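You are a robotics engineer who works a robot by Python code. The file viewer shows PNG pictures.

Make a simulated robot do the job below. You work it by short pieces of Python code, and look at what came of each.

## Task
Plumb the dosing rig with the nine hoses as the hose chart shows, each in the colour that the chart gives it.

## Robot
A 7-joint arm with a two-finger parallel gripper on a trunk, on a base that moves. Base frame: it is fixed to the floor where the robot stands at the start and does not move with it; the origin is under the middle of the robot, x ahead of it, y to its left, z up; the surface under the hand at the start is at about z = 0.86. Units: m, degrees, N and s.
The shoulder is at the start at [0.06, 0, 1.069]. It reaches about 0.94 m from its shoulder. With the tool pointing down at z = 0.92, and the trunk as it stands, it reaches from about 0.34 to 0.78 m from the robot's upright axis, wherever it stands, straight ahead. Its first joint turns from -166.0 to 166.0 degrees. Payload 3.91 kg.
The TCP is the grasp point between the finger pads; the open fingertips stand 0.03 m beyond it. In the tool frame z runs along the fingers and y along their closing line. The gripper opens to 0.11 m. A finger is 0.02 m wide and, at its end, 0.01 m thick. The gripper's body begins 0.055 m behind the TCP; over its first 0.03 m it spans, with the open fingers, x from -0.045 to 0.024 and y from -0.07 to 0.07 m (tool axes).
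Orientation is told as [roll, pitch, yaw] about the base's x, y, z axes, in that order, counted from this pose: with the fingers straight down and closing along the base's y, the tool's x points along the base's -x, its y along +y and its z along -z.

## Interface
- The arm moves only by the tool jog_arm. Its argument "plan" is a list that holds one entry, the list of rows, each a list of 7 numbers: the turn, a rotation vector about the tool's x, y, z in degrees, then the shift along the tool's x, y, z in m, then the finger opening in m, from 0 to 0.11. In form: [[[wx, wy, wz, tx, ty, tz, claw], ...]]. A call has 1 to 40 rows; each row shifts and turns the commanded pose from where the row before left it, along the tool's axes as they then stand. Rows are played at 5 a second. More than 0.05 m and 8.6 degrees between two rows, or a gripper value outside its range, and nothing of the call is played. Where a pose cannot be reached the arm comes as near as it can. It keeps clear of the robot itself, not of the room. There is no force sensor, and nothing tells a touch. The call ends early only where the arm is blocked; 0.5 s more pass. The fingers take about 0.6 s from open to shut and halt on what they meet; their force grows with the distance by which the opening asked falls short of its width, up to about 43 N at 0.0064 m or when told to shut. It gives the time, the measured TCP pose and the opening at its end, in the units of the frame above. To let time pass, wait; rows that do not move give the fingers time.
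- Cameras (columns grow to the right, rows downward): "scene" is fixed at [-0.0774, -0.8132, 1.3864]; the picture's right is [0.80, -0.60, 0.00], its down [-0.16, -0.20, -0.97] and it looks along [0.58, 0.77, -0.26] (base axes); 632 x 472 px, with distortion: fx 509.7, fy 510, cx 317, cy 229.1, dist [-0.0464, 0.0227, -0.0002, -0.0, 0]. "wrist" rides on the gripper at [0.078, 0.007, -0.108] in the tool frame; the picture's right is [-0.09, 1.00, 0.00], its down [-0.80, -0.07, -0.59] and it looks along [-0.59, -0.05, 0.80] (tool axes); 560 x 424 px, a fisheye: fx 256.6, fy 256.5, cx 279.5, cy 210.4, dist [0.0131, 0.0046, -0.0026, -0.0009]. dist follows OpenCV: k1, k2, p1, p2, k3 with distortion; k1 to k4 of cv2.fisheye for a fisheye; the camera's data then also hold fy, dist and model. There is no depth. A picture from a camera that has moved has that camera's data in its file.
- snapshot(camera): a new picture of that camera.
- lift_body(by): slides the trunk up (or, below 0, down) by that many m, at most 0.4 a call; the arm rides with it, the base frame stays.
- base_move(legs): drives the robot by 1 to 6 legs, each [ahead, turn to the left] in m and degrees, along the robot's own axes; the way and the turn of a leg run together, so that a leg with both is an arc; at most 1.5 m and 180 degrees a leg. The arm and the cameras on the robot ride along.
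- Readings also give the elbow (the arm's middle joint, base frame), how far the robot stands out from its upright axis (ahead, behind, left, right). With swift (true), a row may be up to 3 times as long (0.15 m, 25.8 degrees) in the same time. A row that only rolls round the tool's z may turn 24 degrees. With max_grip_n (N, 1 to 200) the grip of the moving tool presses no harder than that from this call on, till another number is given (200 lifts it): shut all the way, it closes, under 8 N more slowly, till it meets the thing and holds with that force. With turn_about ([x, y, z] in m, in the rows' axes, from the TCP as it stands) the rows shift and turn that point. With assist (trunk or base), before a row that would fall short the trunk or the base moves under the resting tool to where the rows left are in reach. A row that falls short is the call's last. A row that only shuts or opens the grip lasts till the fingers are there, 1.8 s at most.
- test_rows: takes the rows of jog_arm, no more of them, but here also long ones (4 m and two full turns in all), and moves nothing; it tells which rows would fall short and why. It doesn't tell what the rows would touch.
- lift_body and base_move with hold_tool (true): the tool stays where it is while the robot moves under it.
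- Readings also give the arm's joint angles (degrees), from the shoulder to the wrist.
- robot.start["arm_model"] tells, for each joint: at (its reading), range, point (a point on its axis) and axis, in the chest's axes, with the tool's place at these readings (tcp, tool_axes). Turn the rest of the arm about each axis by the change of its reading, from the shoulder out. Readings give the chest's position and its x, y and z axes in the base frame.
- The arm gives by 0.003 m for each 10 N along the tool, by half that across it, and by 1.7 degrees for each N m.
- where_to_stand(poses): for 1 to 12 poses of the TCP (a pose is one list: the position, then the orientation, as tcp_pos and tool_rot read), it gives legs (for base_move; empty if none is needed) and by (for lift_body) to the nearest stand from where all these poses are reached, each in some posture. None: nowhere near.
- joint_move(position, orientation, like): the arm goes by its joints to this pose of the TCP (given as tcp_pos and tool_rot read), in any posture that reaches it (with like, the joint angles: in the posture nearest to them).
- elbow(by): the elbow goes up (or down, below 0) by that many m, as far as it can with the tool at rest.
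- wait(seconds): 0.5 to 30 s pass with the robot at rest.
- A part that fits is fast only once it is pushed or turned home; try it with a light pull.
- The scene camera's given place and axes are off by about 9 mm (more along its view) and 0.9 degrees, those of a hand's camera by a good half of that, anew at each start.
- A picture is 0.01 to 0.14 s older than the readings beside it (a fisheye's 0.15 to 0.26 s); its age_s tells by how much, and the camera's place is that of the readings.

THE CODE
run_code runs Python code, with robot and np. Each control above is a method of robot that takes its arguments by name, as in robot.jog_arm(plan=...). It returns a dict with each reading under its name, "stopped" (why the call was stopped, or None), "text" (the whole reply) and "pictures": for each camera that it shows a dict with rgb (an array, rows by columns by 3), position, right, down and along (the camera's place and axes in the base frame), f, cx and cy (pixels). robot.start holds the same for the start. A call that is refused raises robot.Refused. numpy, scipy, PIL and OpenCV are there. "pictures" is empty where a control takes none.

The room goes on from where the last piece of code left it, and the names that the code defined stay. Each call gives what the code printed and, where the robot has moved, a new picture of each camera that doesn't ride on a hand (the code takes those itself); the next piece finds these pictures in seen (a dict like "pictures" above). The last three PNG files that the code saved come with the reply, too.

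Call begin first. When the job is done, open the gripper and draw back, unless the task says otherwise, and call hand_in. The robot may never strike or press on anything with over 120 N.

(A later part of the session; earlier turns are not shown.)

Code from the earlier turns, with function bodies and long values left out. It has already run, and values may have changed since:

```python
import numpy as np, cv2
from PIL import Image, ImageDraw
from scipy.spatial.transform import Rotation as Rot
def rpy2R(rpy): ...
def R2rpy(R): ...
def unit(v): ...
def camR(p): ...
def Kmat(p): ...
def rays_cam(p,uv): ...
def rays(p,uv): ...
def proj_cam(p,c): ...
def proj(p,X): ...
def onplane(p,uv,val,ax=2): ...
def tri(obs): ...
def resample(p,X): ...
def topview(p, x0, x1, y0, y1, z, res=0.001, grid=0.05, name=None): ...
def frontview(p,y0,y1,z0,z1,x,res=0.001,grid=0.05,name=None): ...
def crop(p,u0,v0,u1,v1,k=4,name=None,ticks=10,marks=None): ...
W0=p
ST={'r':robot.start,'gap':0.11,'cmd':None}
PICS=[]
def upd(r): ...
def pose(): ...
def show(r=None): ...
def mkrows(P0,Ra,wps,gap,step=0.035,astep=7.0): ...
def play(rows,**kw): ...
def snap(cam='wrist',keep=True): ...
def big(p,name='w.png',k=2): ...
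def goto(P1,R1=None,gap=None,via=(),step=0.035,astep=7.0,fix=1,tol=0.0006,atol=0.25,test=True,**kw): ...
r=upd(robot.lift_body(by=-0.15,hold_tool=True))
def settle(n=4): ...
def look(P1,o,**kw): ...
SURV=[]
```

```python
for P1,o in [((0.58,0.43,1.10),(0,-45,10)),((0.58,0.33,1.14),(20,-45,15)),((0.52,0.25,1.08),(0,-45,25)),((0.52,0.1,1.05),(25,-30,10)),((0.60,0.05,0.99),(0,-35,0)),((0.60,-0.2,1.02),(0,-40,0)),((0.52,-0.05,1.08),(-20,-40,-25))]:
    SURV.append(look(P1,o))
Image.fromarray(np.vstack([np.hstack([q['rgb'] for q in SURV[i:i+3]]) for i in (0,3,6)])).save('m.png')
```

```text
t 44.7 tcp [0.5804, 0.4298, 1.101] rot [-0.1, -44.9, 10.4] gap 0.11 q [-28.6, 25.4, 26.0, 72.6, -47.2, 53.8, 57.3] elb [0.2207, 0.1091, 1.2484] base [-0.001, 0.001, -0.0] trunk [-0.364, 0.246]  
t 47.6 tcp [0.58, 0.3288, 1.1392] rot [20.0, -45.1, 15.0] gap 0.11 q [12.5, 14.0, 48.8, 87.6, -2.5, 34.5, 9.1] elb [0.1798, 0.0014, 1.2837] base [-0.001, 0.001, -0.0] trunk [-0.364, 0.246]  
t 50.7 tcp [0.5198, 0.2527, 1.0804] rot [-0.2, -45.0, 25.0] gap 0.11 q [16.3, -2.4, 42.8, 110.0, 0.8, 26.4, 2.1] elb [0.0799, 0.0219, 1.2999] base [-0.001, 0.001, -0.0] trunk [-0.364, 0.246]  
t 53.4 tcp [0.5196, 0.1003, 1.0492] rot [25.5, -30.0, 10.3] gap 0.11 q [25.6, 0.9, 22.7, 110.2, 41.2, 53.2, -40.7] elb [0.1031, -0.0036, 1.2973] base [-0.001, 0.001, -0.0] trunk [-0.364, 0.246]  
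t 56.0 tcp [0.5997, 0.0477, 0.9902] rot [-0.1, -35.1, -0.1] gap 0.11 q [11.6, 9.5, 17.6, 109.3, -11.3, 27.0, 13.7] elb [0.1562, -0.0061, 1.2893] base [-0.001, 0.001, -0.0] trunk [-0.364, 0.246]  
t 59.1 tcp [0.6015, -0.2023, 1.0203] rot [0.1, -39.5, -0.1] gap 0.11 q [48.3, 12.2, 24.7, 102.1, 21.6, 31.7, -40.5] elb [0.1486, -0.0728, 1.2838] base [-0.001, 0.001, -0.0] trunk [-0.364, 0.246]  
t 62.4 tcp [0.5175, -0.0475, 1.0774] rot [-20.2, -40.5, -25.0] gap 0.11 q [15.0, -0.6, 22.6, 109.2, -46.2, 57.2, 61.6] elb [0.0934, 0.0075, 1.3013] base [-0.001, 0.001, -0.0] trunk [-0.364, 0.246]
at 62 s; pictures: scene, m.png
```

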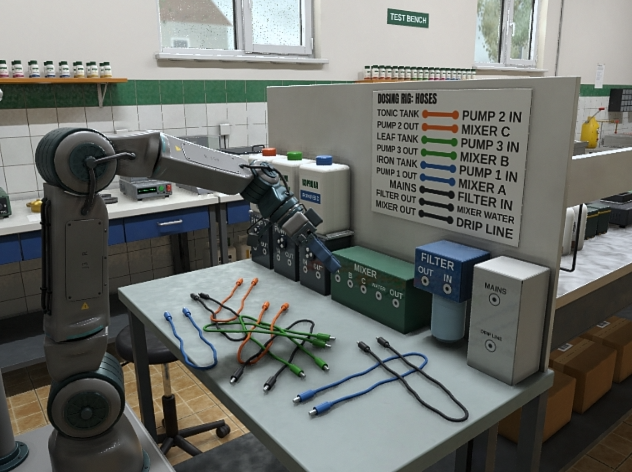

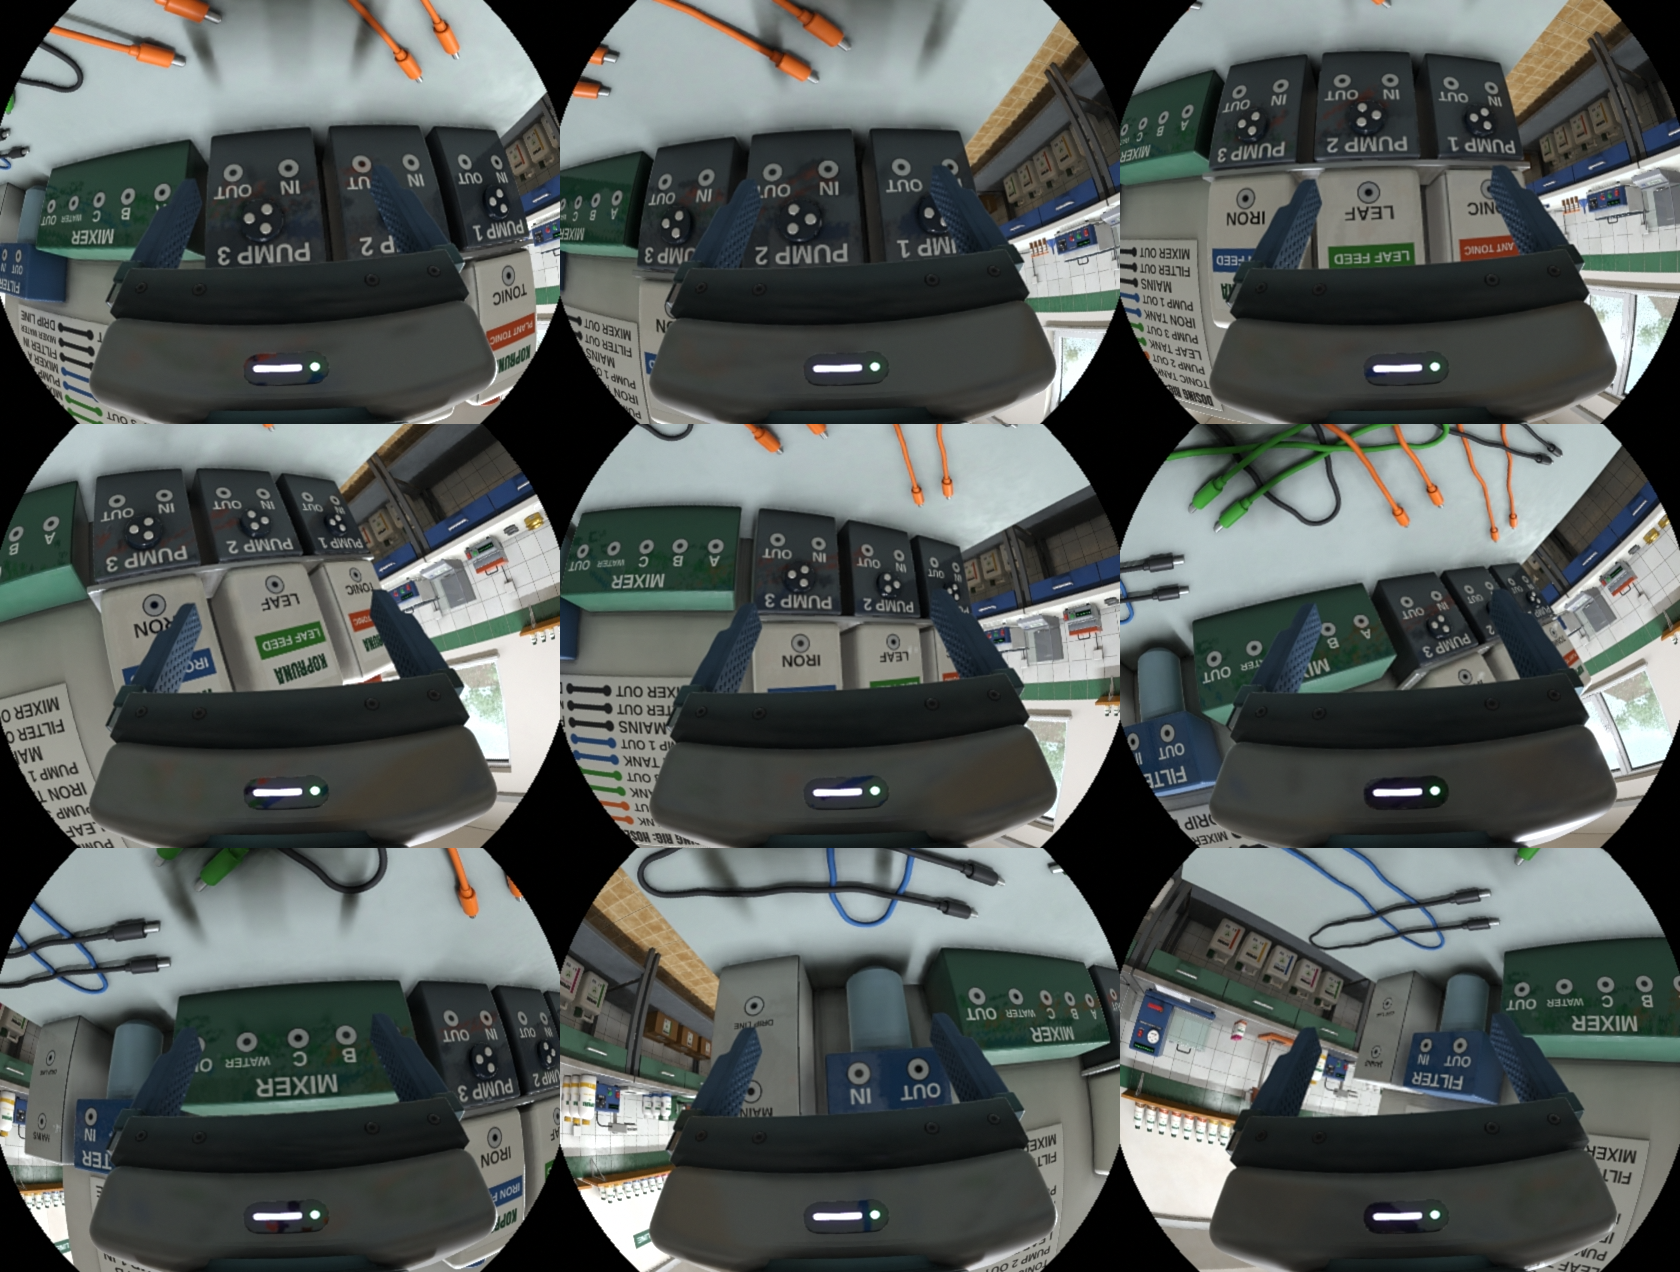

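```python
print(len(PICS))
a=frontview(PICS[0],-0.38,0.66,0.84,1.16,0.72,res=0.0006)
b=frontview(SURV[4],-0.38,0.66,0.84,1.16,0.72,res=0.0006)
c=frontview(SURV[8],-0.38,0.66,0.84,1.16,0.72,res=0.0006)
Image.fromarray(np.vstack([a,b,c])).save('m.png')
```

```text
15
at 62 s; pictures: m.png
```

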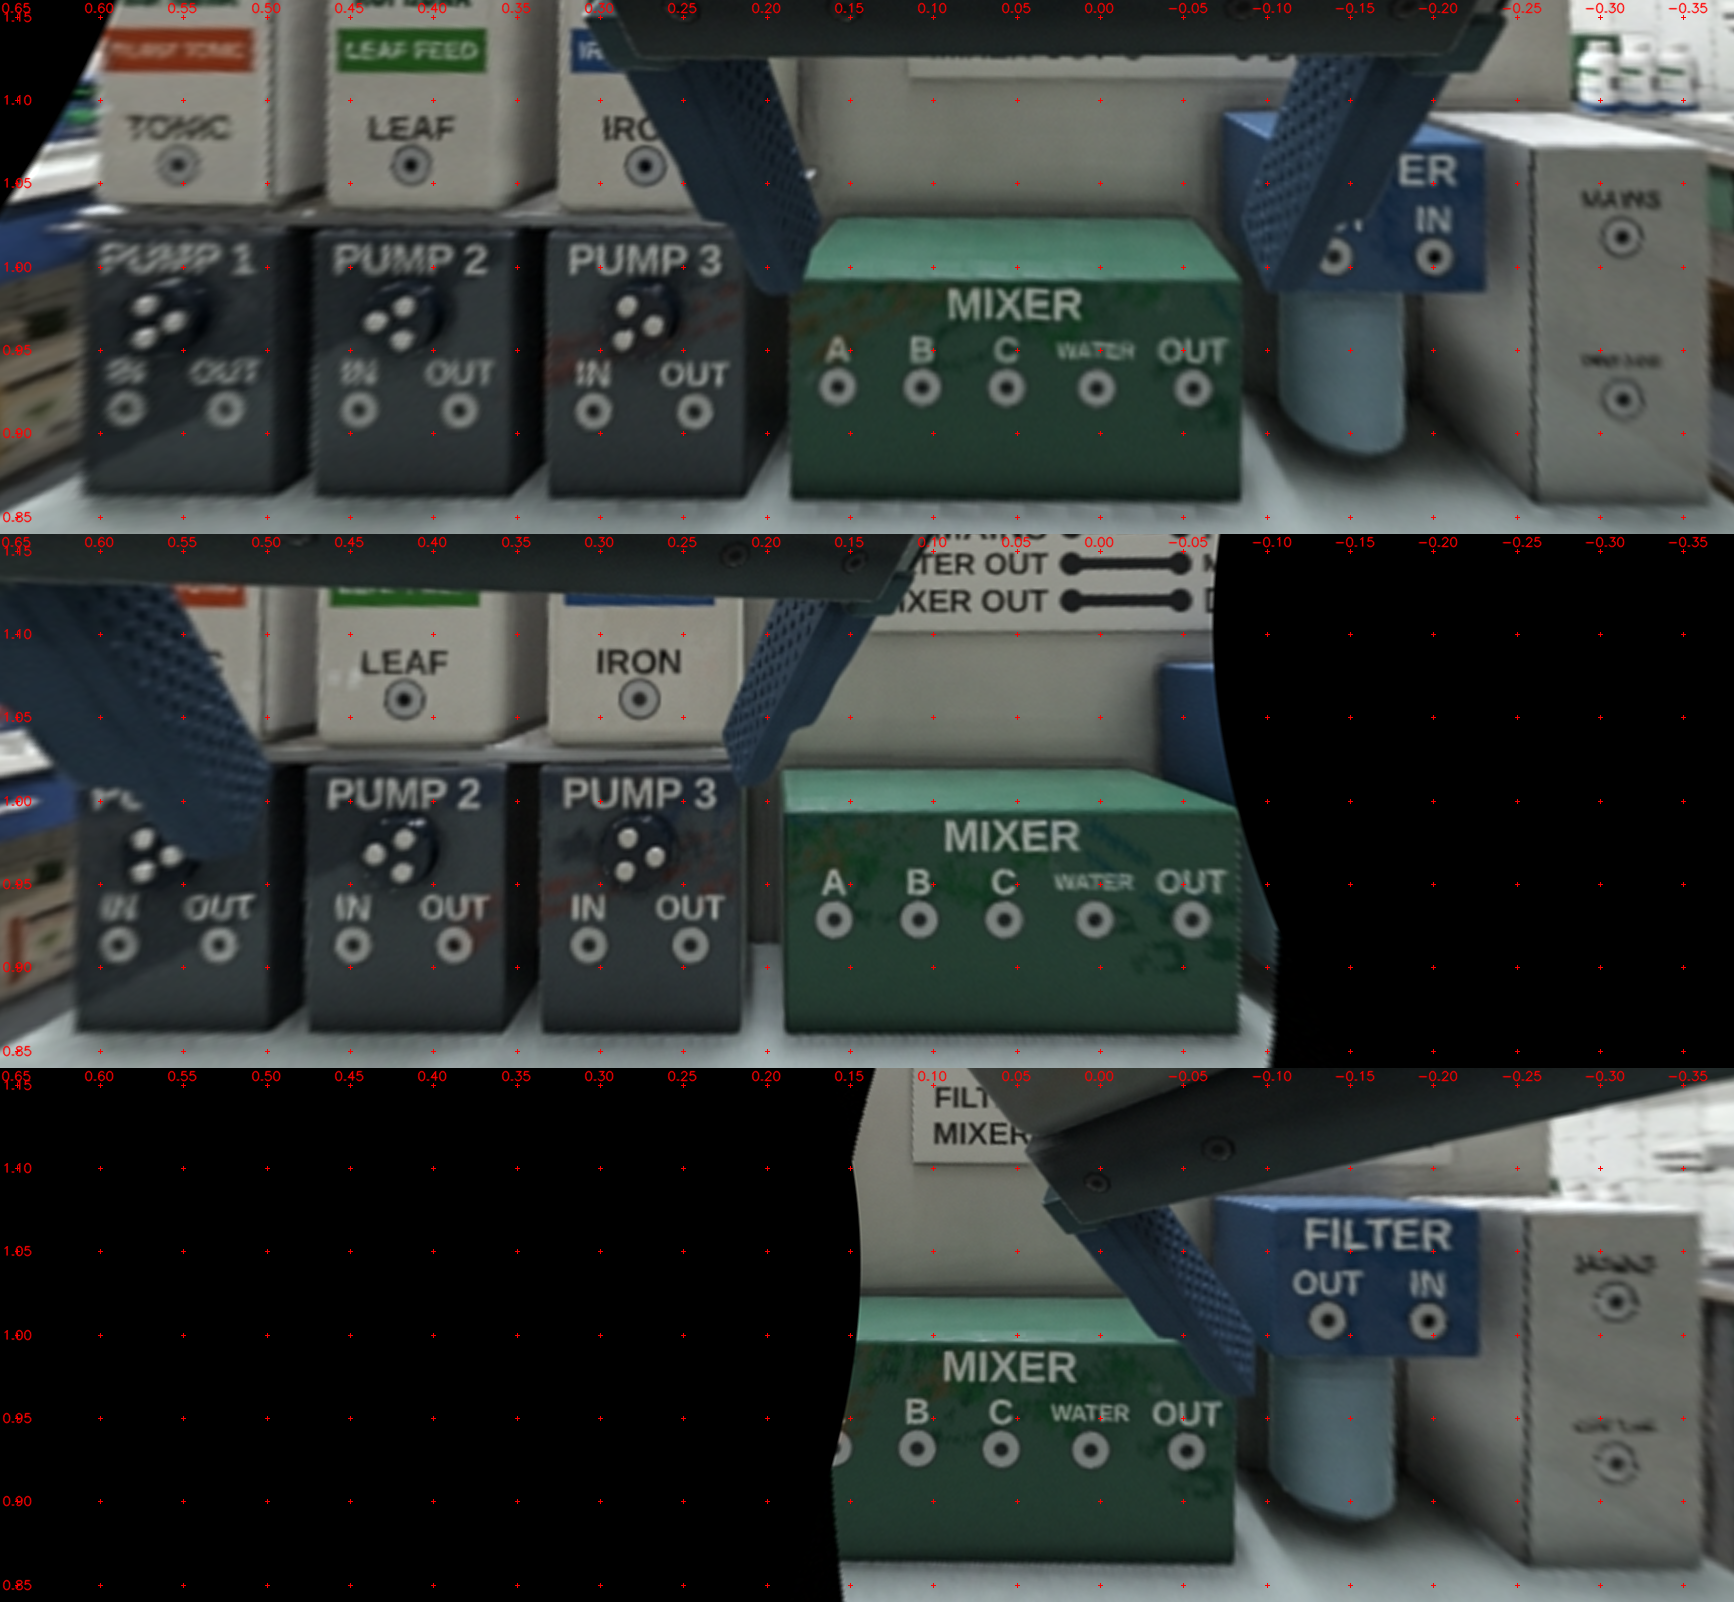

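```python
src4=r'''
from scipy.optimize import least_squares
def ringtpl(res,light=False):
    n=int(0.0145/res); yy,xx=np.mgrid[-n:n+1,-n:n+1]*res; r=np.hypot(xx,yy)
    t=np.where(r<0.004,0.0,np.where(r<0.0105,1.0,0.25))
    if light: t=np.where(r<0.004,0.0,np.where(r<0.0105,0.85,np.where(r<0.0125,0.35,1.1)))
    return cv2.GaussianBlur(t.astype(np.float32),(0,0),0.0011/res),n
def findsock(p,X,light=False,win=0.012,res=0.0003):
    t,n=ringtpl(res,light); m=n+int(win/res)
    zz,yy=np.mgrid[-m:m+1,-m:m+1]*res
    G=np.dstack([np.full_like(yy,X[0]),X[1]+yy,X[2]+zz])
    im=resample(p,G).astype(np.float32).mean(2)
    c=cv2.matchTemplate(im,t,cv2.TM_CCOEFF_NORMED)
    i,j=np.unravel_index(c.argmax(),c.shape)
    if min(i,j)==0 or max(i,j)==c.shape[0]-1: return None,0,None
    di=0.5*(c[i-1,j]-c[i+1,j])/(c[i-1,j]-2*c[i,j]+c[i+1,j]); dj=0.5*(c[i,j-1]-c[i,j+1])/(c[i,j-1]-2*c[i,j]+c[i,j+1])
    Y=np.array([X[0],X[1]+(j+dj+n-m)*res,X[2]+(i+di+n-m)*res])
    return proj(p,Y)[0],float(c[i,j]),Y
LIGHT=('TONIC','LEAF','IRON','MAINS','DRIP')
'''
open('h4.py','w').write(src4); exec(src4)
SOCK={'TONIC':(0.555,1.061),'LEAF':(0.416,1.061),'IRON':(0.275,1.061),'P1IN':(0.587,0.914),'P1OUT':(0.527,0.914),'P2IN':(0.447,0.914),'P2OUT':(0.386,0.914),'P3IN':(0.306,0.914),'P3OUT':(0.245,0.914),
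'A':(0.159,0.929),'B':(0.108,0.929),'C':(0.057,0.929),'WATER':(0.003,0.929),'MOUT':(-0.055,0.929),'FOUT':(-0.139,1.007),'FIN':(-0.199,1.007),'MAINS':(-0.311,1.019),'DRIP':(-0.312,0.922)}
SOCK={k:np.array([0.72,*v]) for k,v in SOCK.items()}
W0['tcp']=np.array(robot.start['tcp_pos']); W0['R']=rpy2R(robot.start['tool_rot']); W0['pos0']=W0['position'].copy(); W0['camR0']=camR(W0).copy()
VIEWS=PICS[:15]+[W0]
OBS=[]
for vi,q in enumerate(VIEWS):
    s=''
    for k,X in SOCK.items():
        uv=proj(q,X)[0]
        if not(10<uv[0]<550 and 8<uv[1]<415): continue
        d=unit(X-q['position'])
        if d[0]<0.55 and vi!=15: continue
        u,c,Y=findsock(q,X,k in LIGHT)
        if c>0.8: OBS.append((vi,k,u)); s+=' %s:%.2f'%(k,c)
    print(vi,s)
# mount as given, in tool frame
for q in VIEWS[:4]: print(q['R'].T@(q['position']-q['tcp']), (q['R'].T@camR(q)).T.ravel())
```

```text
0  TONIC:0.94 LEAF:0.96 IRON:0.90 P2IN:0.98 P2OUT:0.98 P3IN:0.99 P3OUT:0.99 A:0.99 B:0.98 C:0.99 WATER:0.99 MOUT:0.98 FOUT:0.82 FIN:0.98
1  IRON:0.98 P3IN:0.98 P3OUT:0.99 A:0.99 WATER:0.98 MOUT:0.98 FOUT:0.98 MAINS:0.81
2  A:0.98 B:0.98 C:0.99 WATER:0.99 MOUT:0.99 FOUT:0.94 FIN:0.96
3  C:0.98 WATER:0.98 MOUT:0.99 FOUT:0.96 FIN:0.98 MAINS:0.80
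4  A:0.99 B:0.98 C:0.99 WATER:0.99 MOUT:0.99 FOUT:0.98 FIN:0.98
5  LEAF:0.97 IRON:0.96 P2OUT:0.99 P3IN:0.99 P3OUT:0.99 A:0.95 B:0.98 C:0.98 WATER:0.98 FOUT:0.98 FIN:0.97
6  TONIC:0.98 P1IN:0.99 P1OUT:0.98 P2IN:0.99 P2OUT:0.98 P3IN:0.98 P3OUT:0.99 A:0.98 B:0.98 C:0.98 WATER:0.98
7  P1IN:0.80 P1OUT:0.99 P2IN:0.97 P2OUT:0.99 P3IN:0.98 P3OUT:0.98 A:0.97 B:0.96
8  LEAF:0.96 IRON:0.96 P1IN:0.98 P1OUT:0.99 P2IN:0.99 P2OUT:0.99 P3IN:0.98 P3OUT:0.98 A:0.98 B:0.97 C:0.97
9  TONIC:0.96 LEAF:0.97 IRON:0.95 P1OUT:0.98 P2IN:0.98 P2OUT:0.98 P3IN:0.98 P3OUT:0.98 A:0.98 B:0.97
10  LEAF:0.97 IRON:0.96 P1IN:0.96 P1OUT:0.97 P2IN:0.99 P2OUT:0.99 P3IN:0.99 P3OUT:0.99 A:0.98 B:0.98 C:0.98 WATER:0.98 MOUT:0.98
11  P2IN:0.95 P2OUT:0.97 P3IN:0.98 P3OUT:0.98 A:0.98 B:0.92 WATER:0.98 MOUT:0.98 FOUT:0.98 FIN:0.88
12  IRON:0.98 P2OUT:0.98 P3IN:0.98 P3OUT:0.99 B:0.98 C:0.98 WATER:0.97 FIN:0.98
13  B:0.99 C:0.99 WATER:0.98 MOUT:0.99 FOUT:0.98 FIN:0.97
14  B:0.98 C:0.98 WATER:0.98 MOUT:0.98 FOUT:0.98 FIN:0.98
15  LEAF:0.81 P2OUT:0.80 P3IN:0.83 A:0.87 B:0.87 FOUT:0.87 FIN:0.87
[ 0.0773  0.006  -0.1096] [-0.0873  0.9962  0.001  -0.8003 -0.0695 -0.5955 -0.5932 -0.0528  0.8033]
[ 0.0769  0.0039 -0.1061] [-0.0899  0.9959  0.001  -0.8032 -0.0719 -0.5913 -0.5889 -0.054   0.8063]
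[ 0.0775  0.0072 -0.1099] [-0.0879  0.9961  0.0009 -0.8009 -0.0701 -0.5949 -0.5925 -0.053   0.8038]
[ 0.0771  0.0066 -0.1085] [-0.0871  0.9962  0.0007 -0.8008 -0.0696 -0.5948 -0.5926 -0.0525  0.8039]
at 62 s; pictures: none, as the robot has not moved
```

```python
for q in VIEWS[6:]: print(q['R'].T@(q['position']-q['tcp']), (q['R'].T@camR(q)).T.ravel())
def ringtpl(res,light=False):
    n=int(0.0145/res); yy,xx=np.mgrid[-n:n+1,-n:n+1]*res; r=np.hypot(xx,yy)
    t=np.where(r<0.004,0.0,np.where(r<0.0105,1.0,0.25))
    if light: t=np.where(r<0.004,0.0,np.where(r<0.0105,0.95,np.where(r<0.0122,0.45,1.05)))
    return cv2.GaussianBlur(t.astype(np.float32),(0,0),0.0011/res),n
OBS=[]
for vi,q in enumerate(VIEWS):
    s=''
    for k,X in SOCK.items():
        uv=proj(q,X)[0]
        if not(10<uv[0]<550 and 8<uv[1]<415): continue
        d=unit(X-q['position'])
        if d[0]<0.55: continue
        u,c,Y=findsock(q,X,k in LIGHT)
        if k in('MAINS','DRIP'): print(vi,k,round(c,2),Y)
        if c>(0.94 if k not in LIGHT else 0.85 if k not in ('MAINS','DRIP') else 0.72): OBS.append((vi,k,u))
keys=list(SOCK)
def corr(q,h):
    C=q['camR0']; u,_,vt=np.linalg.svd(C); C=u@vt
    q2=dict(q); q2['position']=q['pos0']+C@h[:3]; C2=C@Rot.from_rotvec(h[3:6]).as_matrix()
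    q2['right'],q2['down'],q2['along']=C2.T
    return q2
def res(x,per=False):
    h=x[:6]; S=x[6:6+54].reshape(-1,3); out=[]
    V=[corr(q,h+(x[60+6*i:66+6*i] if per else 0)) for i,q in enumerate(VIEWS)]
    for vi,k,u in OBS: out+=list(proj(V[vi],S[keys.index(k)])[0]-u)
    if per: out+=list((x[60:].reshape(-1,6)/np.array([.0004]*3+[.001]*3)*0.2).ravel())
    out+=list((S[:,0]-0.72)*1)
    return np.array(out)
x0=np.r_[np.zeros(6),np.array([SOCK[k] for k in keys]).ravel()]
f=least_squares(res,x0,loss='soft_l1',f_scale=0.4,x_scale=0.001)
print(f.x[:3],np.degrees(f.x[3:6]),np.sqrt(np.mean(f.fun**2)))
for i,k in enumerate(keys): print(k,f.x[6+3*i:9+3*i],sum(o[1]==k for o in OBS))
rr=f.fun[:2*len(OBS)].reshape(-1,2)
for vi in range(15):
    m=[j for j,o in enumerate(OBS) if o[0]==vi]; print(vi,rr[m].mean(0),rr[m].std(0))
```

```text
[ 0.0775  0.008  -0.1083] [-0.0885  0.996   0.0001 -0.799  -0.071  -0.5971 -0.5948 -0.053   0.8021]
[ 0.0779  0.0056 -0.1099] [-0.0871  0.9962 -0.0039 -0.8015 -0.0724 -0.5936 -0.5917 -0.0485  0.8047]
[ 0.0778  0.0081 -0.1098] [-0.0879  0.9961 -0.0003 -0.8005 -0.0709 -0.5952 -0.5928 -0.0522  0.8036]
[ 0.0775  0.0076 -0.1091] [-0.0895  0.996   0.0001 -0.801  -0.072  -0.5943 -0.5919 -0.0534  0.8043]
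[ 0.0766  0.0065 -0.1089] [-0.0888  0.9961  0.0009 -0.802  -0.0709 -0.5931 -0.5907 -0.0535  0.8051]
[ 0.078   0.0075 -0.1103] [-0.0907  0.9959  0.0017 -0.8009 -0.0718 -0.5945 -0.592  -0.0554  0.8041]
[ 0.0774  0.0058 -0.1075] [-0.0884  0.996  -0.0008 -0.8009 -0.0715 -0.5945 -0.5922 -0.0519  0.8041]
[ 0.077   0.0059 -0.1084] [-0.0872  0.9962  0.0038 -0.8003 -0.0677 -0.5958 -0.5932 -0.0549  0.8032]
[ 0.0763  0.0069 -0.1105] [-0.0886  0.9961  0.0021 -0.8008 -0.0699 -0.5947 -0.5923 -0.0544  0.8039]
[ 0.0769  0.0069 -0.1087] [-0.0888  0.9961 -0.0005 -0.801  -0.0716 -0.5943 -0.5921 -0.0524  0.8042]
0 MAINS 0.86 [ 0.72   -0.313   1.0179]
0 DRIP 0.87 [ 0.72   -0.3136  0.9205]
1 MAINS 0.87 [ 0.72   -0.3089  1.0188]
1 DRIP 0.86 [ 0.72   -0.3099  0.9216]
2 MAINS 0.86 [ 0.72   -0.3034  1.0214]
2 DRIP 0.85 [ 0.72   -0.3038  0.9243]
3 MAINS 0.86 [ 0.72   -0.3037  1.0202]
3 DRIP 0.86 [ 0.72   -0.304   0.9232]
4 MAINS 0.86 [ 0.72   -0.3096  1.0195]
4 DRIP 0.84 [ 0.72   -0.3104  0.922 ]
12 MAINS 0.86 [ 0.72   -0.3099  1.0209]
13 MAINS 0.57 [ 0.72   -0.304   1.0215]
13 DRIP 0.85 [ 0.72   -0.3047  0.9245]
14 MAINS 0.82 [ 0.72   -0.3095  1.0198]
14 DRIP 0.8 [ 0.72   -0.3097  0.9228]
15 MAINS 0 None
[-0.0019 -0.0026 -0.001 ] [-0.421   0.4675 -0.2024] 0.5613866231472988
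TONIC [0.715  0.5564 1.0609] 3
LEAF [0.7156 0.416  1.0612] 5
IRON [0.7156 0.2752 1.0613] 7
P1IN [0.7155 0.587  0.9148] 3
P1OUT [0.7142 0.5253 0.9157] 5
P2IN [0.7141 0.4452 0.916 ] 7
P2OUT [0.7145 0.3851 0.9161] 9
P3IN [0.7151 0.3051 0.9158] 10
P3OUT [0.7153 0.2449 0.9159] 10
A [0.7154 0.1598 0.9311] 11
B [0.7153 0.1099 0.9313] 12
C [0.7155 0.0599 0.9314] 11
WATER [0.7157 0.0066 0.9313] 12
MOUT [ 0.7161 -0.0502  0.931 ] 9
FOUT [ 0.7155 -0.1335  1.0096] 7
FIN [ 0.7156 -0.1923  1.0097] 8
MAINS [ 0.7159 -0.3024  1.0218] 7
DRIP [ 0.7148 -0.3022  0.9272] 7
0 [1.1212 0.0454] [0.4232 0.0867]
1 [0.769  1.6086] [0.3677 0.2072]
2 [-0.7228  0.0515] [0.2012 0.1545]
3 [-0.0791 -0.2551] [0.0955 0.2325]
4 [0.0561 0.123 ] [0.3173 0.0756]
5 [ 0.4323 -1.0472] [0.3085 0.1699]
6 [ 0.0193 -0.2919] [0.1101 0.145 ]
7 [0.2553 0.5451] [0.168  0.1277]
8 [-0.1983  0.1647] [0.2686 0.0898]
9 [0.0264 0.0917] [0.1204 0.0936]
10 [-0.4968 -0.4559] [0.3001 0.1704]
11 [-0.3845 -0.0932] [0.1739 0.1497]
12 [-0.1789  0.0841] [0.1505 0.1917]
13 [0.1153 0.5686] [0.1238 0.2022]
14 [-0.5579 -0.0981] [0.1589 0.0457]
at 62 s; pictures: none, as the robot has not moved
```

```python
Ms=[(q['R'].T@(q['pos0']-q['tcp']),q['R'].T@q['camR0']) for q in VIEWS[6:]]
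MP0=np.array([0.078,0.007,-0.108]); print(np.mean([m[0] for m in Ms],0))
MR0=Rot.from_matrix([m[1] for m in Ms]).mean().as_matrix(); print(MR0.T)
def setpose(q,pos,C):
    q2=dict(q); q2['position']=np.array(pos); q2['right'],q2['down'],q2['along']=C.T; return q2
def orth(C): u,_,vt=np.linalg.svd(C); return u@vt
NV=15
def unpack(x):
    h=x[:6]; S=x[6:60].reshape(-1,3); T=x[60:].reshape(-1,6)
    MP=MP0+h[:3]; MR=MR0@Rot.from_rotvec(h[3:]).as_matrix()
    V=[];TT=[]
    for i in range(NV):
        q=VIEWS[i]; Rt=orth(q['camR0'])@MR0.T; Pt=q['pos0']-Rt@MP0
        Rt2=Rot.from_rotvec(T[i,3:]).as_matrix()@Rt; Pt2=Pt+T[i,:3]
        V.append(setpose(q,Pt2+Rt2@MP,Rt2@MR)); TT.append((Pt2,Rt2))
    return h,S,T,V,TT,MP,MR
def res(x):
    h,S,T,V,TT,MP,MR=unpack(x); out=[]
    for vi,k,u in OBS:
        if vi<NV: out+=list((proj(V[vi],S[keys.index(k)])[0]-u)/0.12)
    out+=list((T/np.array([.0008]*3+[.002]*3)).ravel())
    for i in range(6,NV):
        out+=list((TT[i][0]-VIEWS[i]['tcp'])/0.0006)+list(Rot.from_matrix(TT[i][1]@VIEWS[i]['R'].T).as_rotvec()/0.002)
    out+=list(h[:3]/0.005)
    return np.array(out)
x0=np.r_[np.zeros(6),f.x[6:60],np.zeros(6*NV)]
g=least_squares(res,x0,loss='soft_l1',f_scale=2,x_scale=0.001)
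h,S,T,V,TT,MP,MR=unpack(g.x)
print(h[:3],np.degrees(h[3:]),np.sqrt(np.mean(g.fun**2)))
cov=np.linalg.inv(g.jac.T@g.jac); print('sd',np.sqrt(np.diag(cov))[:9])
for i,k in enumerate(keys): print(k,S[i])
for i in range(NV): print(i,'cam',np.round(T[i,:3]*1000,1),np.round(np.degrees(T[i,3:]),2),'tcp',np.round((TT[i][0]-VIEWS[i]['tcp'])*1000,1),np.round(np.degrees(Rot.from_matrix(TT[i][1]@VIEWS[i]['R'].T).as_rotvec()),2))
```

```text
[ 0.0773  0.0069 -0.1091]
[[-0.0886  0.9961  0.0003]
 [-0.8008 -0.071  -0.5947]
 [-0.5924 -0.0529  0.8039]]
[ 0.0031 -0.0012  0.0005] [-0.4896  0.3853 -0.1991] 0.5455633042061679
sd [0.0013 0.0005 0.0008 0.0012 0.0011 0.0008 0.0012 0.001  0.0014]
TONIC [0.714  0.5552 1.0607]
LEAF [0.7141 0.4152 1.061 ]
IRON [0.7142 0.2752 1.0612]
P1IN [0.7143 0.5851 0.9154]
P1OUT [0.7145 0.5252 0.9155]
P2IN [0.7144 0.4452 0.9157]
P2OUT [0.7144 0.385  0.9159]
P3IN [0.7145 0.3051 0.9159]
P3OUT [0.7145 0.245  0.916 ]
A [0.7147 0.16   0.9312]
B [0.7146 0.11   0.9313]
C [0.7147 0.0601 0.9314]
WATER [0.7147 0.007  0.9315]
MOUT [ 0.7147 -0.0499  0.9315]
FOUT [ 0.7148 -0.1328  1.0096]
FIN [ 0.7149 -0.1918  1.0097]
MAINS [ 0.715  -0.3017  1.0219]
DRIP [ 0.7148 -0.3018  0.927 ]
0 cam [ 0.5  3.2 -0.3] [-0.04  0.09 -0.01] tcp [0.2 2.2 1.5] [-0.12  0.04  0.03]
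1 cam [0.1 1.8 1.5] [-0.02 -0.1   0.  ] tcp [ 2.  -1.5  0. ] [ 0.01  0.14 -0.07]
2 cam [ 0.3 -0.1 -0.7] [ 0.02  0.   -0.02] tcp [-0.5  0.1  1.1] [-0.03 -0.   -0.02]
3 cam [-0.7  0.6 -0.5] [0.07 0.1  0.  ] tcp [-0.2 -0.1  0.3] [0.01 0.09 0.06]
4 cam [ 0.7  0.  -1. ] [ 0.03 -0.01  0.07] tcp [-2.5  4.7  2.2] [-0.16 -0.12  0.08]
5 cam [-0.4  1.1 -1.5] [-0.04  0.07  0.02] tcp [ 0.6 -0.3  0.7] [0.04 0.11 0.06]
6 cam [-0.  -0.1 -0.6] [ 0.07  0.08 -0.01] tcp [0.3 0.8 0.3] [ 0.07 -0.09 -0.01]
7 cam [ 0.6  0.6 -0.3] [-0.11 -0.06 -0.08] tcp [-0.3 -0.2  1.2] [0.04 0.01 0.14]
8 cam [ 1.  -0.8 -0.8] [ 0.01 -0.01 -0.01] tcp [-0.3  0.2  0.6] [ 0.02 -0.04  0.04]
9 cam [ 0.5  0.4 -1. ] [-0.02 -0.04  0.02] tcp [-0.1  0.4  0.2] [0.01 0.01 0.  ]
10 cam [-0.7 -0.7 -1. ] [ 0.01 -0.02 -0.01] tcp [-0.2 -1.1  0.3] [-0.04  0.08 -0.04]
11 cam [ 0.6  0.1 -1.3] [ 0.03 -0.02  0.05] tcp [-0.3 -0.9  0.5] [-0.01  0.05 -0.08]
12 cam [-0.3  0.2 -0.2] [-0.06  0.02 -0.01] tcp [ 0.5 -0.8 -0.4] [-0.02  0.03  0.04]
13 cam [-0.4  0.5  0.1] [ 0.1  -0.01  0.02] tcp [ 0.1 -0.9  1.2] [-0.11 -0.07 -0.05]
14 cam [-0.3 -0.7 -0.9] [-0.   -0.04  0.01] tcp [-0.3 -0.1  2.1] [-0.07 -0.01 -0.06]
at 62 s; pictures: none, as the robot has not moved
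```

```python
SOCK={k:S[i].copy() for i,k in enumerate(keys)}
MPC,MRC=MP.copy(),MR.copy()
print(MPC,MRC)
src5=r'''
def orth(C): u,_,vt=np.linalg.svd(C); return u@vt
def setpose(q,pos,C):
    q2=dict(q); q2['position']=np.array(pos); q2['right'],q2['down'],q2['along']=C.T; return q2
def calib(q):
    Rt=orth(q['camR0'])@MR0.T; Pt=q['pos0']-Rt@MP0+Rt@np.array([0,0,0.0007])
    if np.linalg.norm(Pt-q['tcp'])<0.004:
        Pt=0.5*(Pt+q['tcp']); Rt=Rot.from_matrix([Rt,q['R']]).mean().as_matrix()
    q=setpose(q,Pt+Rt@MPC,Rt@MRC); q['Pt'],q['Rt']=Pt,Rt
    return q
def wsnap():
    q=calib(snap('wrist',keep=False)); PICS.append(q); return q
def settle(n=4):
    for i in range(n):
        P,R=pose(); upd(robot.wait(seconds=0.5)); P2,R2=pose()
        if np.linalg.norm(P-P2)<0.0004: break
def look(P1,o,**kw):
    goto(P1,o,fix=0,**kw); settle(); show(); return wsnap()
def intool(q):
    return setpose(q,MPC,MRC)
'''
open('h5.py','w').write(src5); exec(src5)
np.savez('cal.npz',MPC=MPC,MRC=MRC,MP0=MP0,MR0=MR0,S=S)
T1=look((0.58,-0.15,1.05),(0,10,0))
T2=look((0.50,0.05,1.02),(0,10,0))
T3=look((0.50,0.25,1.02),(0,10,0))
Image.fromarray(np.hstack([q['rgb'] for q in (T1,T2,T3)])).save('m.png')
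a=topview(T2,0.25,0.65,-0.15,0.30,0.865,res=0.0004); Image.fromarray(a).save('a.png')
a=topview(T3,0.25,0.65,0.03,0.48,0.865,res=0.0004); Image.fromarray(a).save('b.png')
```

```text
[ 0.0811  0.0058 -0.1075] [[-0.0818 -0.796  -0.5998]
 [ 0.9966 -0.0671 -0.0468]
 [-0.003  -0.6016  0.7988]]
t 65.9 tcp [0.5815, -0.1517, 1.051] rot [0.3, 10.0, -0.2] gap 0.11 q [29.4, 29.7, 23.5, 64.5, -12.5, 97.3, -8.2] elb [0.2602, -0.0904, 1.2301] base [-0.001, 0.001, -0.0] trunk [-0.364, 0.246]  
t 70.5 tcp [0.4995, 0.0472, 1.0175] rot [-0.1, 10.0, 0.3] gap 0.11 q [17.4, 13.9, 28.2, 93.2, -4.8, 83.9, 11.2] elb [0.1823, -0.0216, 1.2797] base [-0.001, 0.001, -0.0] trunk [-0.364, 0.246]  
t 73.4 tcp [0.4981, 0.2527, 1.0227] rot [0.2, 10.1, -0.1] gap 0.11 q [-2.9, 25.0, 34.1, 79.1, -7.1, 87.6, 36.2] elb [0.2467, 0.0317, 1.2529] base [-0.001, 0.001, -0.0] trunk [-0.364, 0.246]
at 73 s; pictures: scene, m.png, a.png, b.png
```

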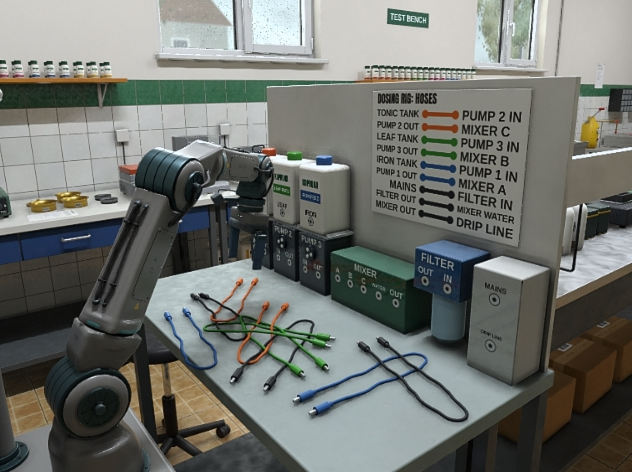

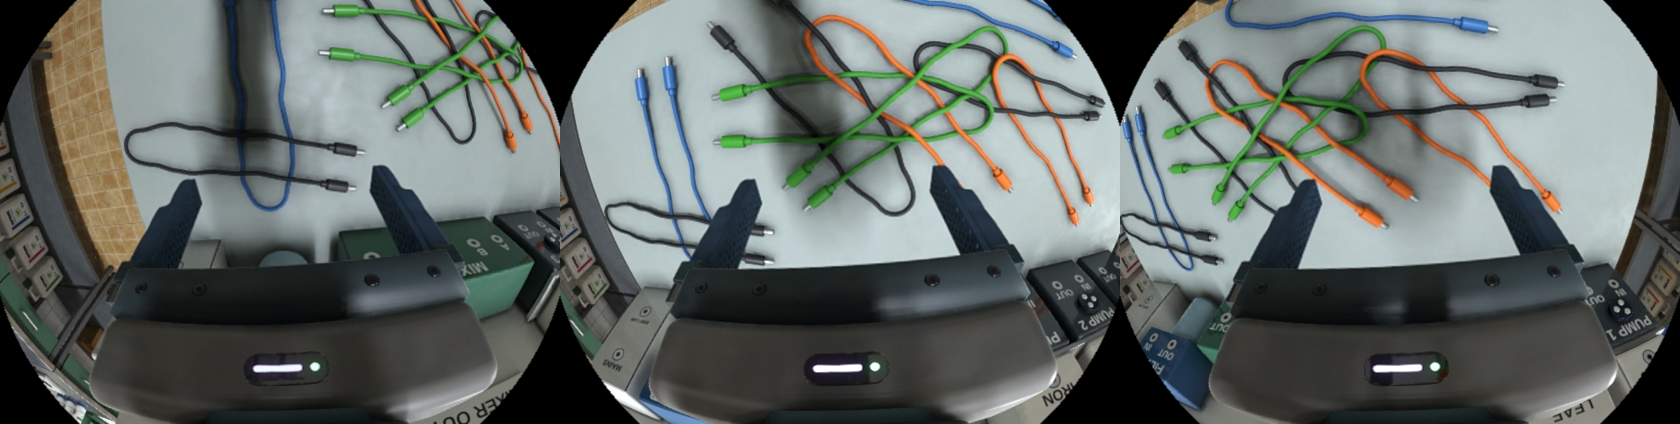

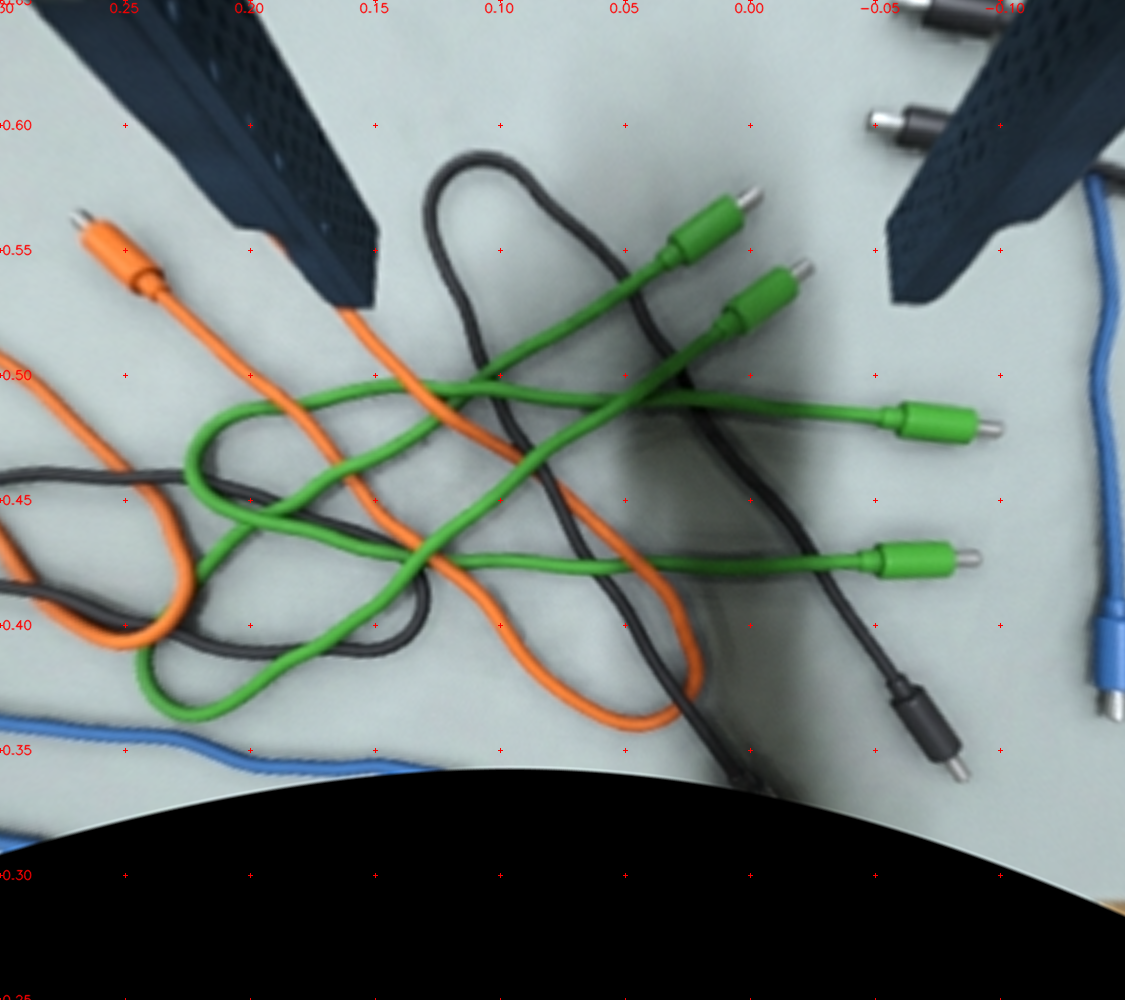

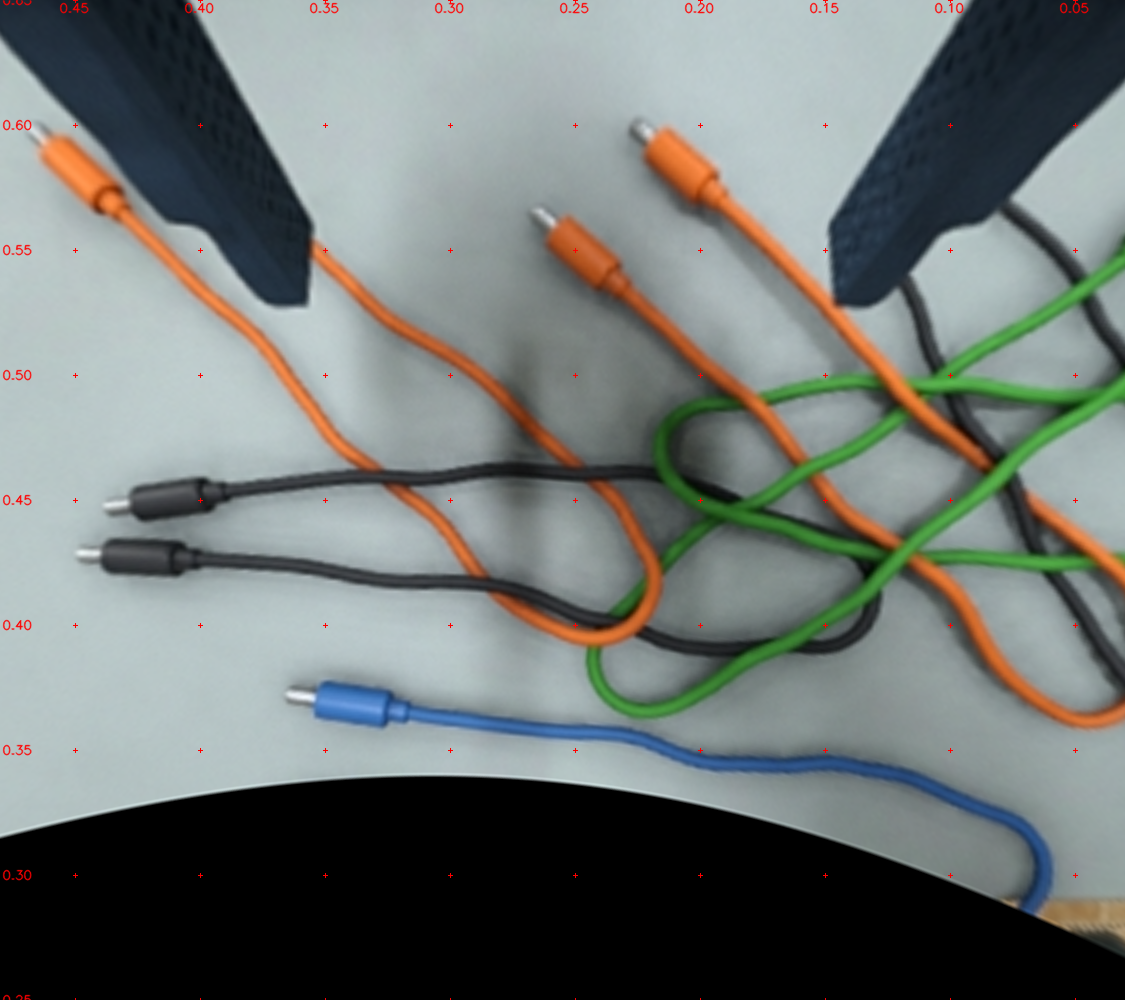

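```python
def toolR(yaw,th=30,pit=0): return Rot.from_euler('z',yaw,degrees=True).as_matrix()@rpy2R([0,-th,0])
ST['gap']=0.03
A1=look((0.60,-0.09,0.99),toolR(45,15),via=[((0.55,0.05,1.05),toolR(20,5))])
A2=look((0.60,-0.09,0.96),toolR(83,30))
def fingerpts(gap):
    return np.array([[x,s*(gap/2+t),0.03] for s in(-1,1) for t in(0,0.01) for x in(-0.01,0.01)])
crop(A2,200,80,360,280,k=5,name='a.png',marks=proj(intool(A2),fingerpts(A2['gap'])))
Image.fromarray(np.hstack([topview(q,0.56,0.68,-0.14,-0.02,0.8685,res=0.0002,grid=0.02) for q in (T1,A1,A2)])).save('b.png')
Image.fromarray(np.hstack([q['rgb'] for q in (A1,A2)])).save('m.png')
```

```text
t 77.3 tcp [0.6037, -0.0899, 0.9901] rot [0.0, -14.9, 44.8] gap 0.0302 q [40.5, 23.1, 35.3, 87.9, -1.2, 63.3, -52.9] elb [0.2072, -0.1011, 1.2542] base [-0.001, 0.001, -0.0] trunk [-0.364, 0.246]  
t 80.1 tcp [0.5987, -0.0893, 0.9609] rot [-0.1, -30.0, 83.1] gap 0.0302 q [52.6, 35.6, 49.7, 84.4, 4.0, 71.1, -93.3] elb [0.2279, -0.1738, 1.2129] base [-0.001, 0.001, -0.0] trunk [-0.364, 0.246]
at 80 s; pictures: scene, a.png, b.png, m.png
```

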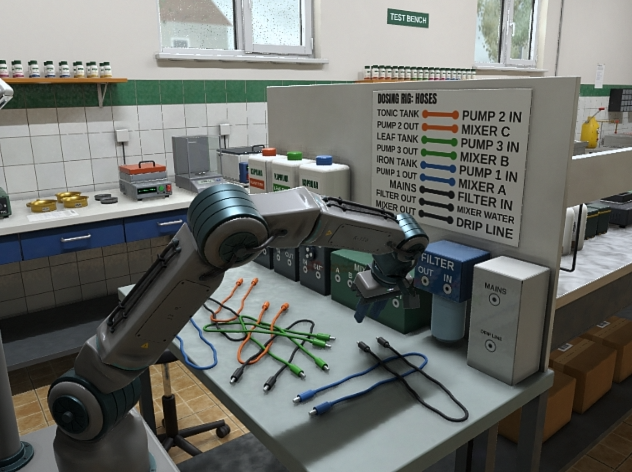

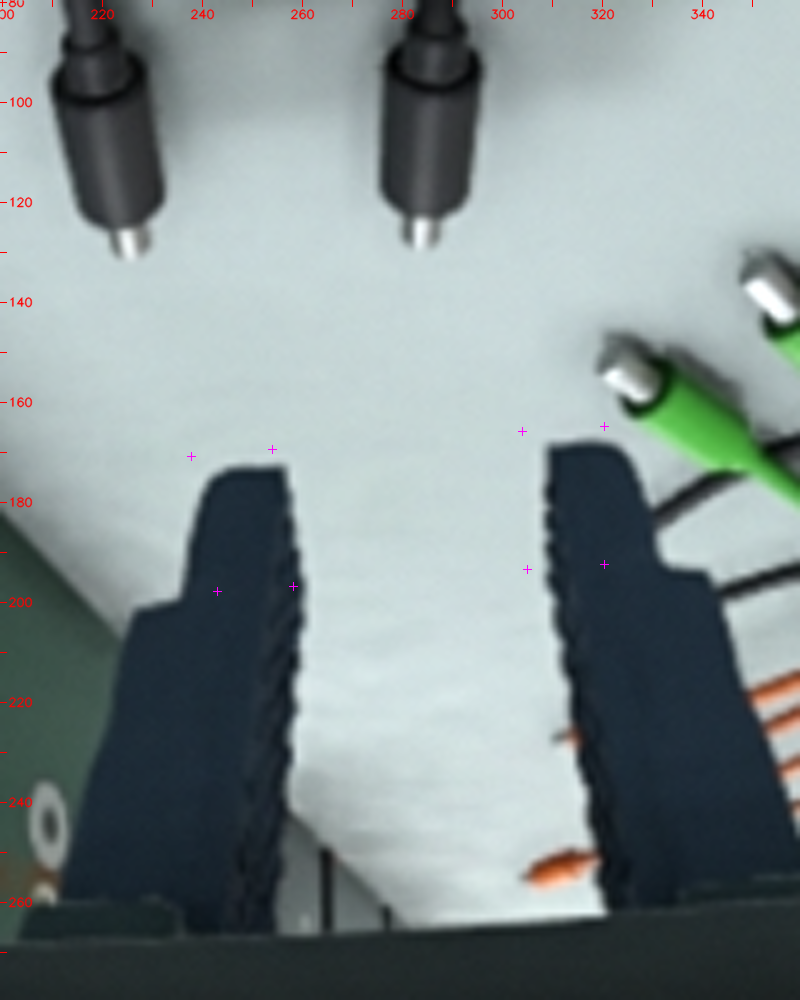

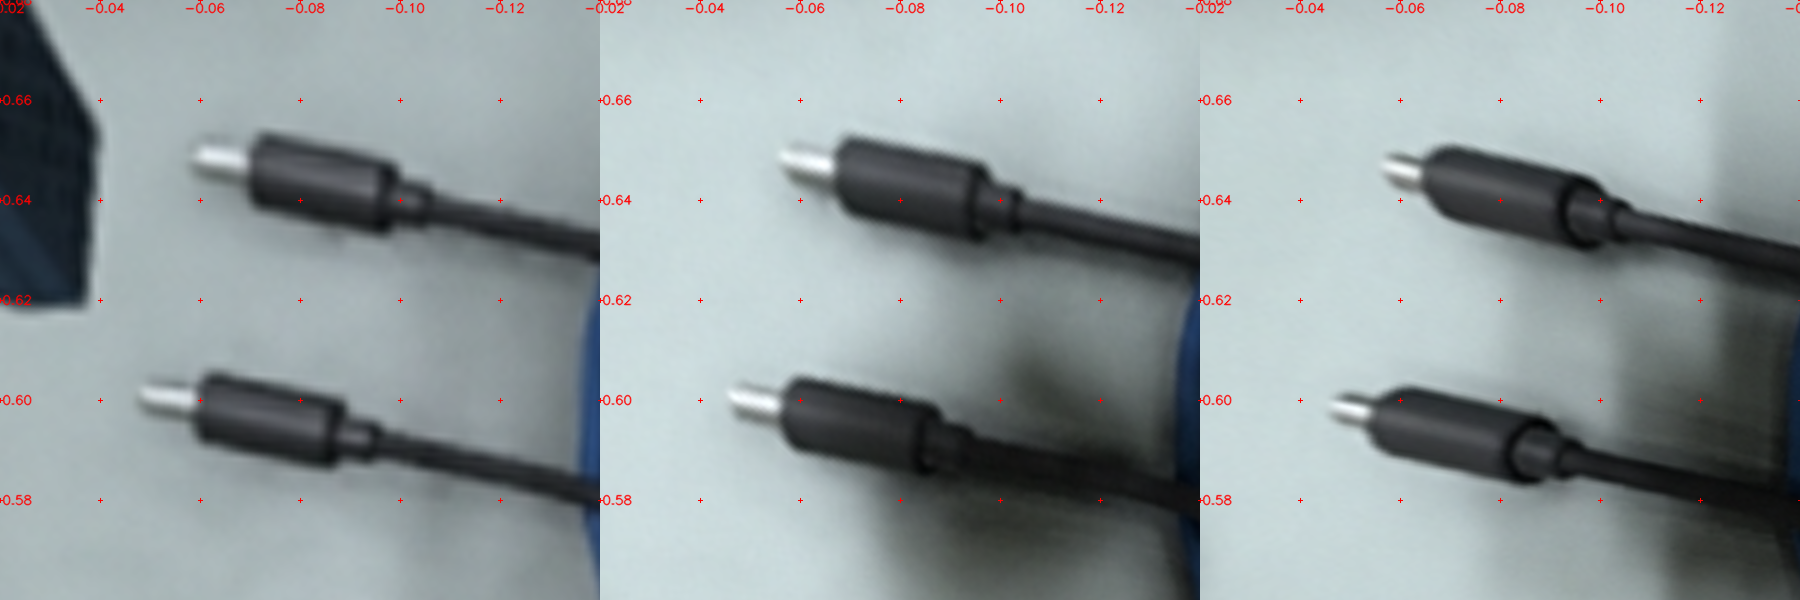

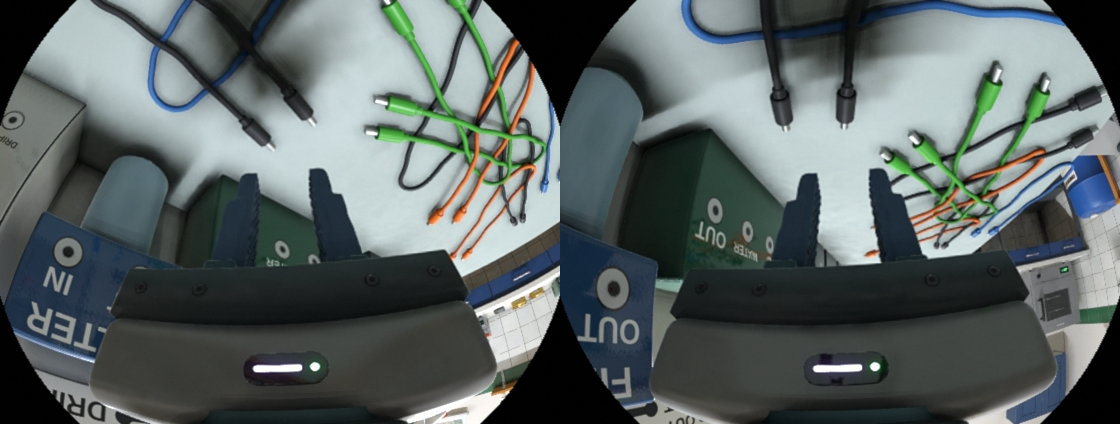

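```python
def grip(g,n=1,**kw):
    ST['gap']=g; return play([[0,0,0,0,0,0,g]]*n,**kw)
goto((0.56,-0.20,0.97),toolR(60,5),fix=0)
FG=[]
for gp in (0.11,0.07,0.015,0.0):
    grip(gp); settle(); FG.append(wsnap()); print(FG[-1]['gap'])
ims=[]
for q in FG:
    m=proj(intool(q),fingerpts(q['gap']))
    ims.append(crop(q,160,150,410,215,k=7,marks=m,ticks=5))
Image.fromarray(np.vstack(ims)).save('a.png')
```

```text
0.1099
0.0701
0.0149
0.0
at 87 s; pictures: scene, a.png
```

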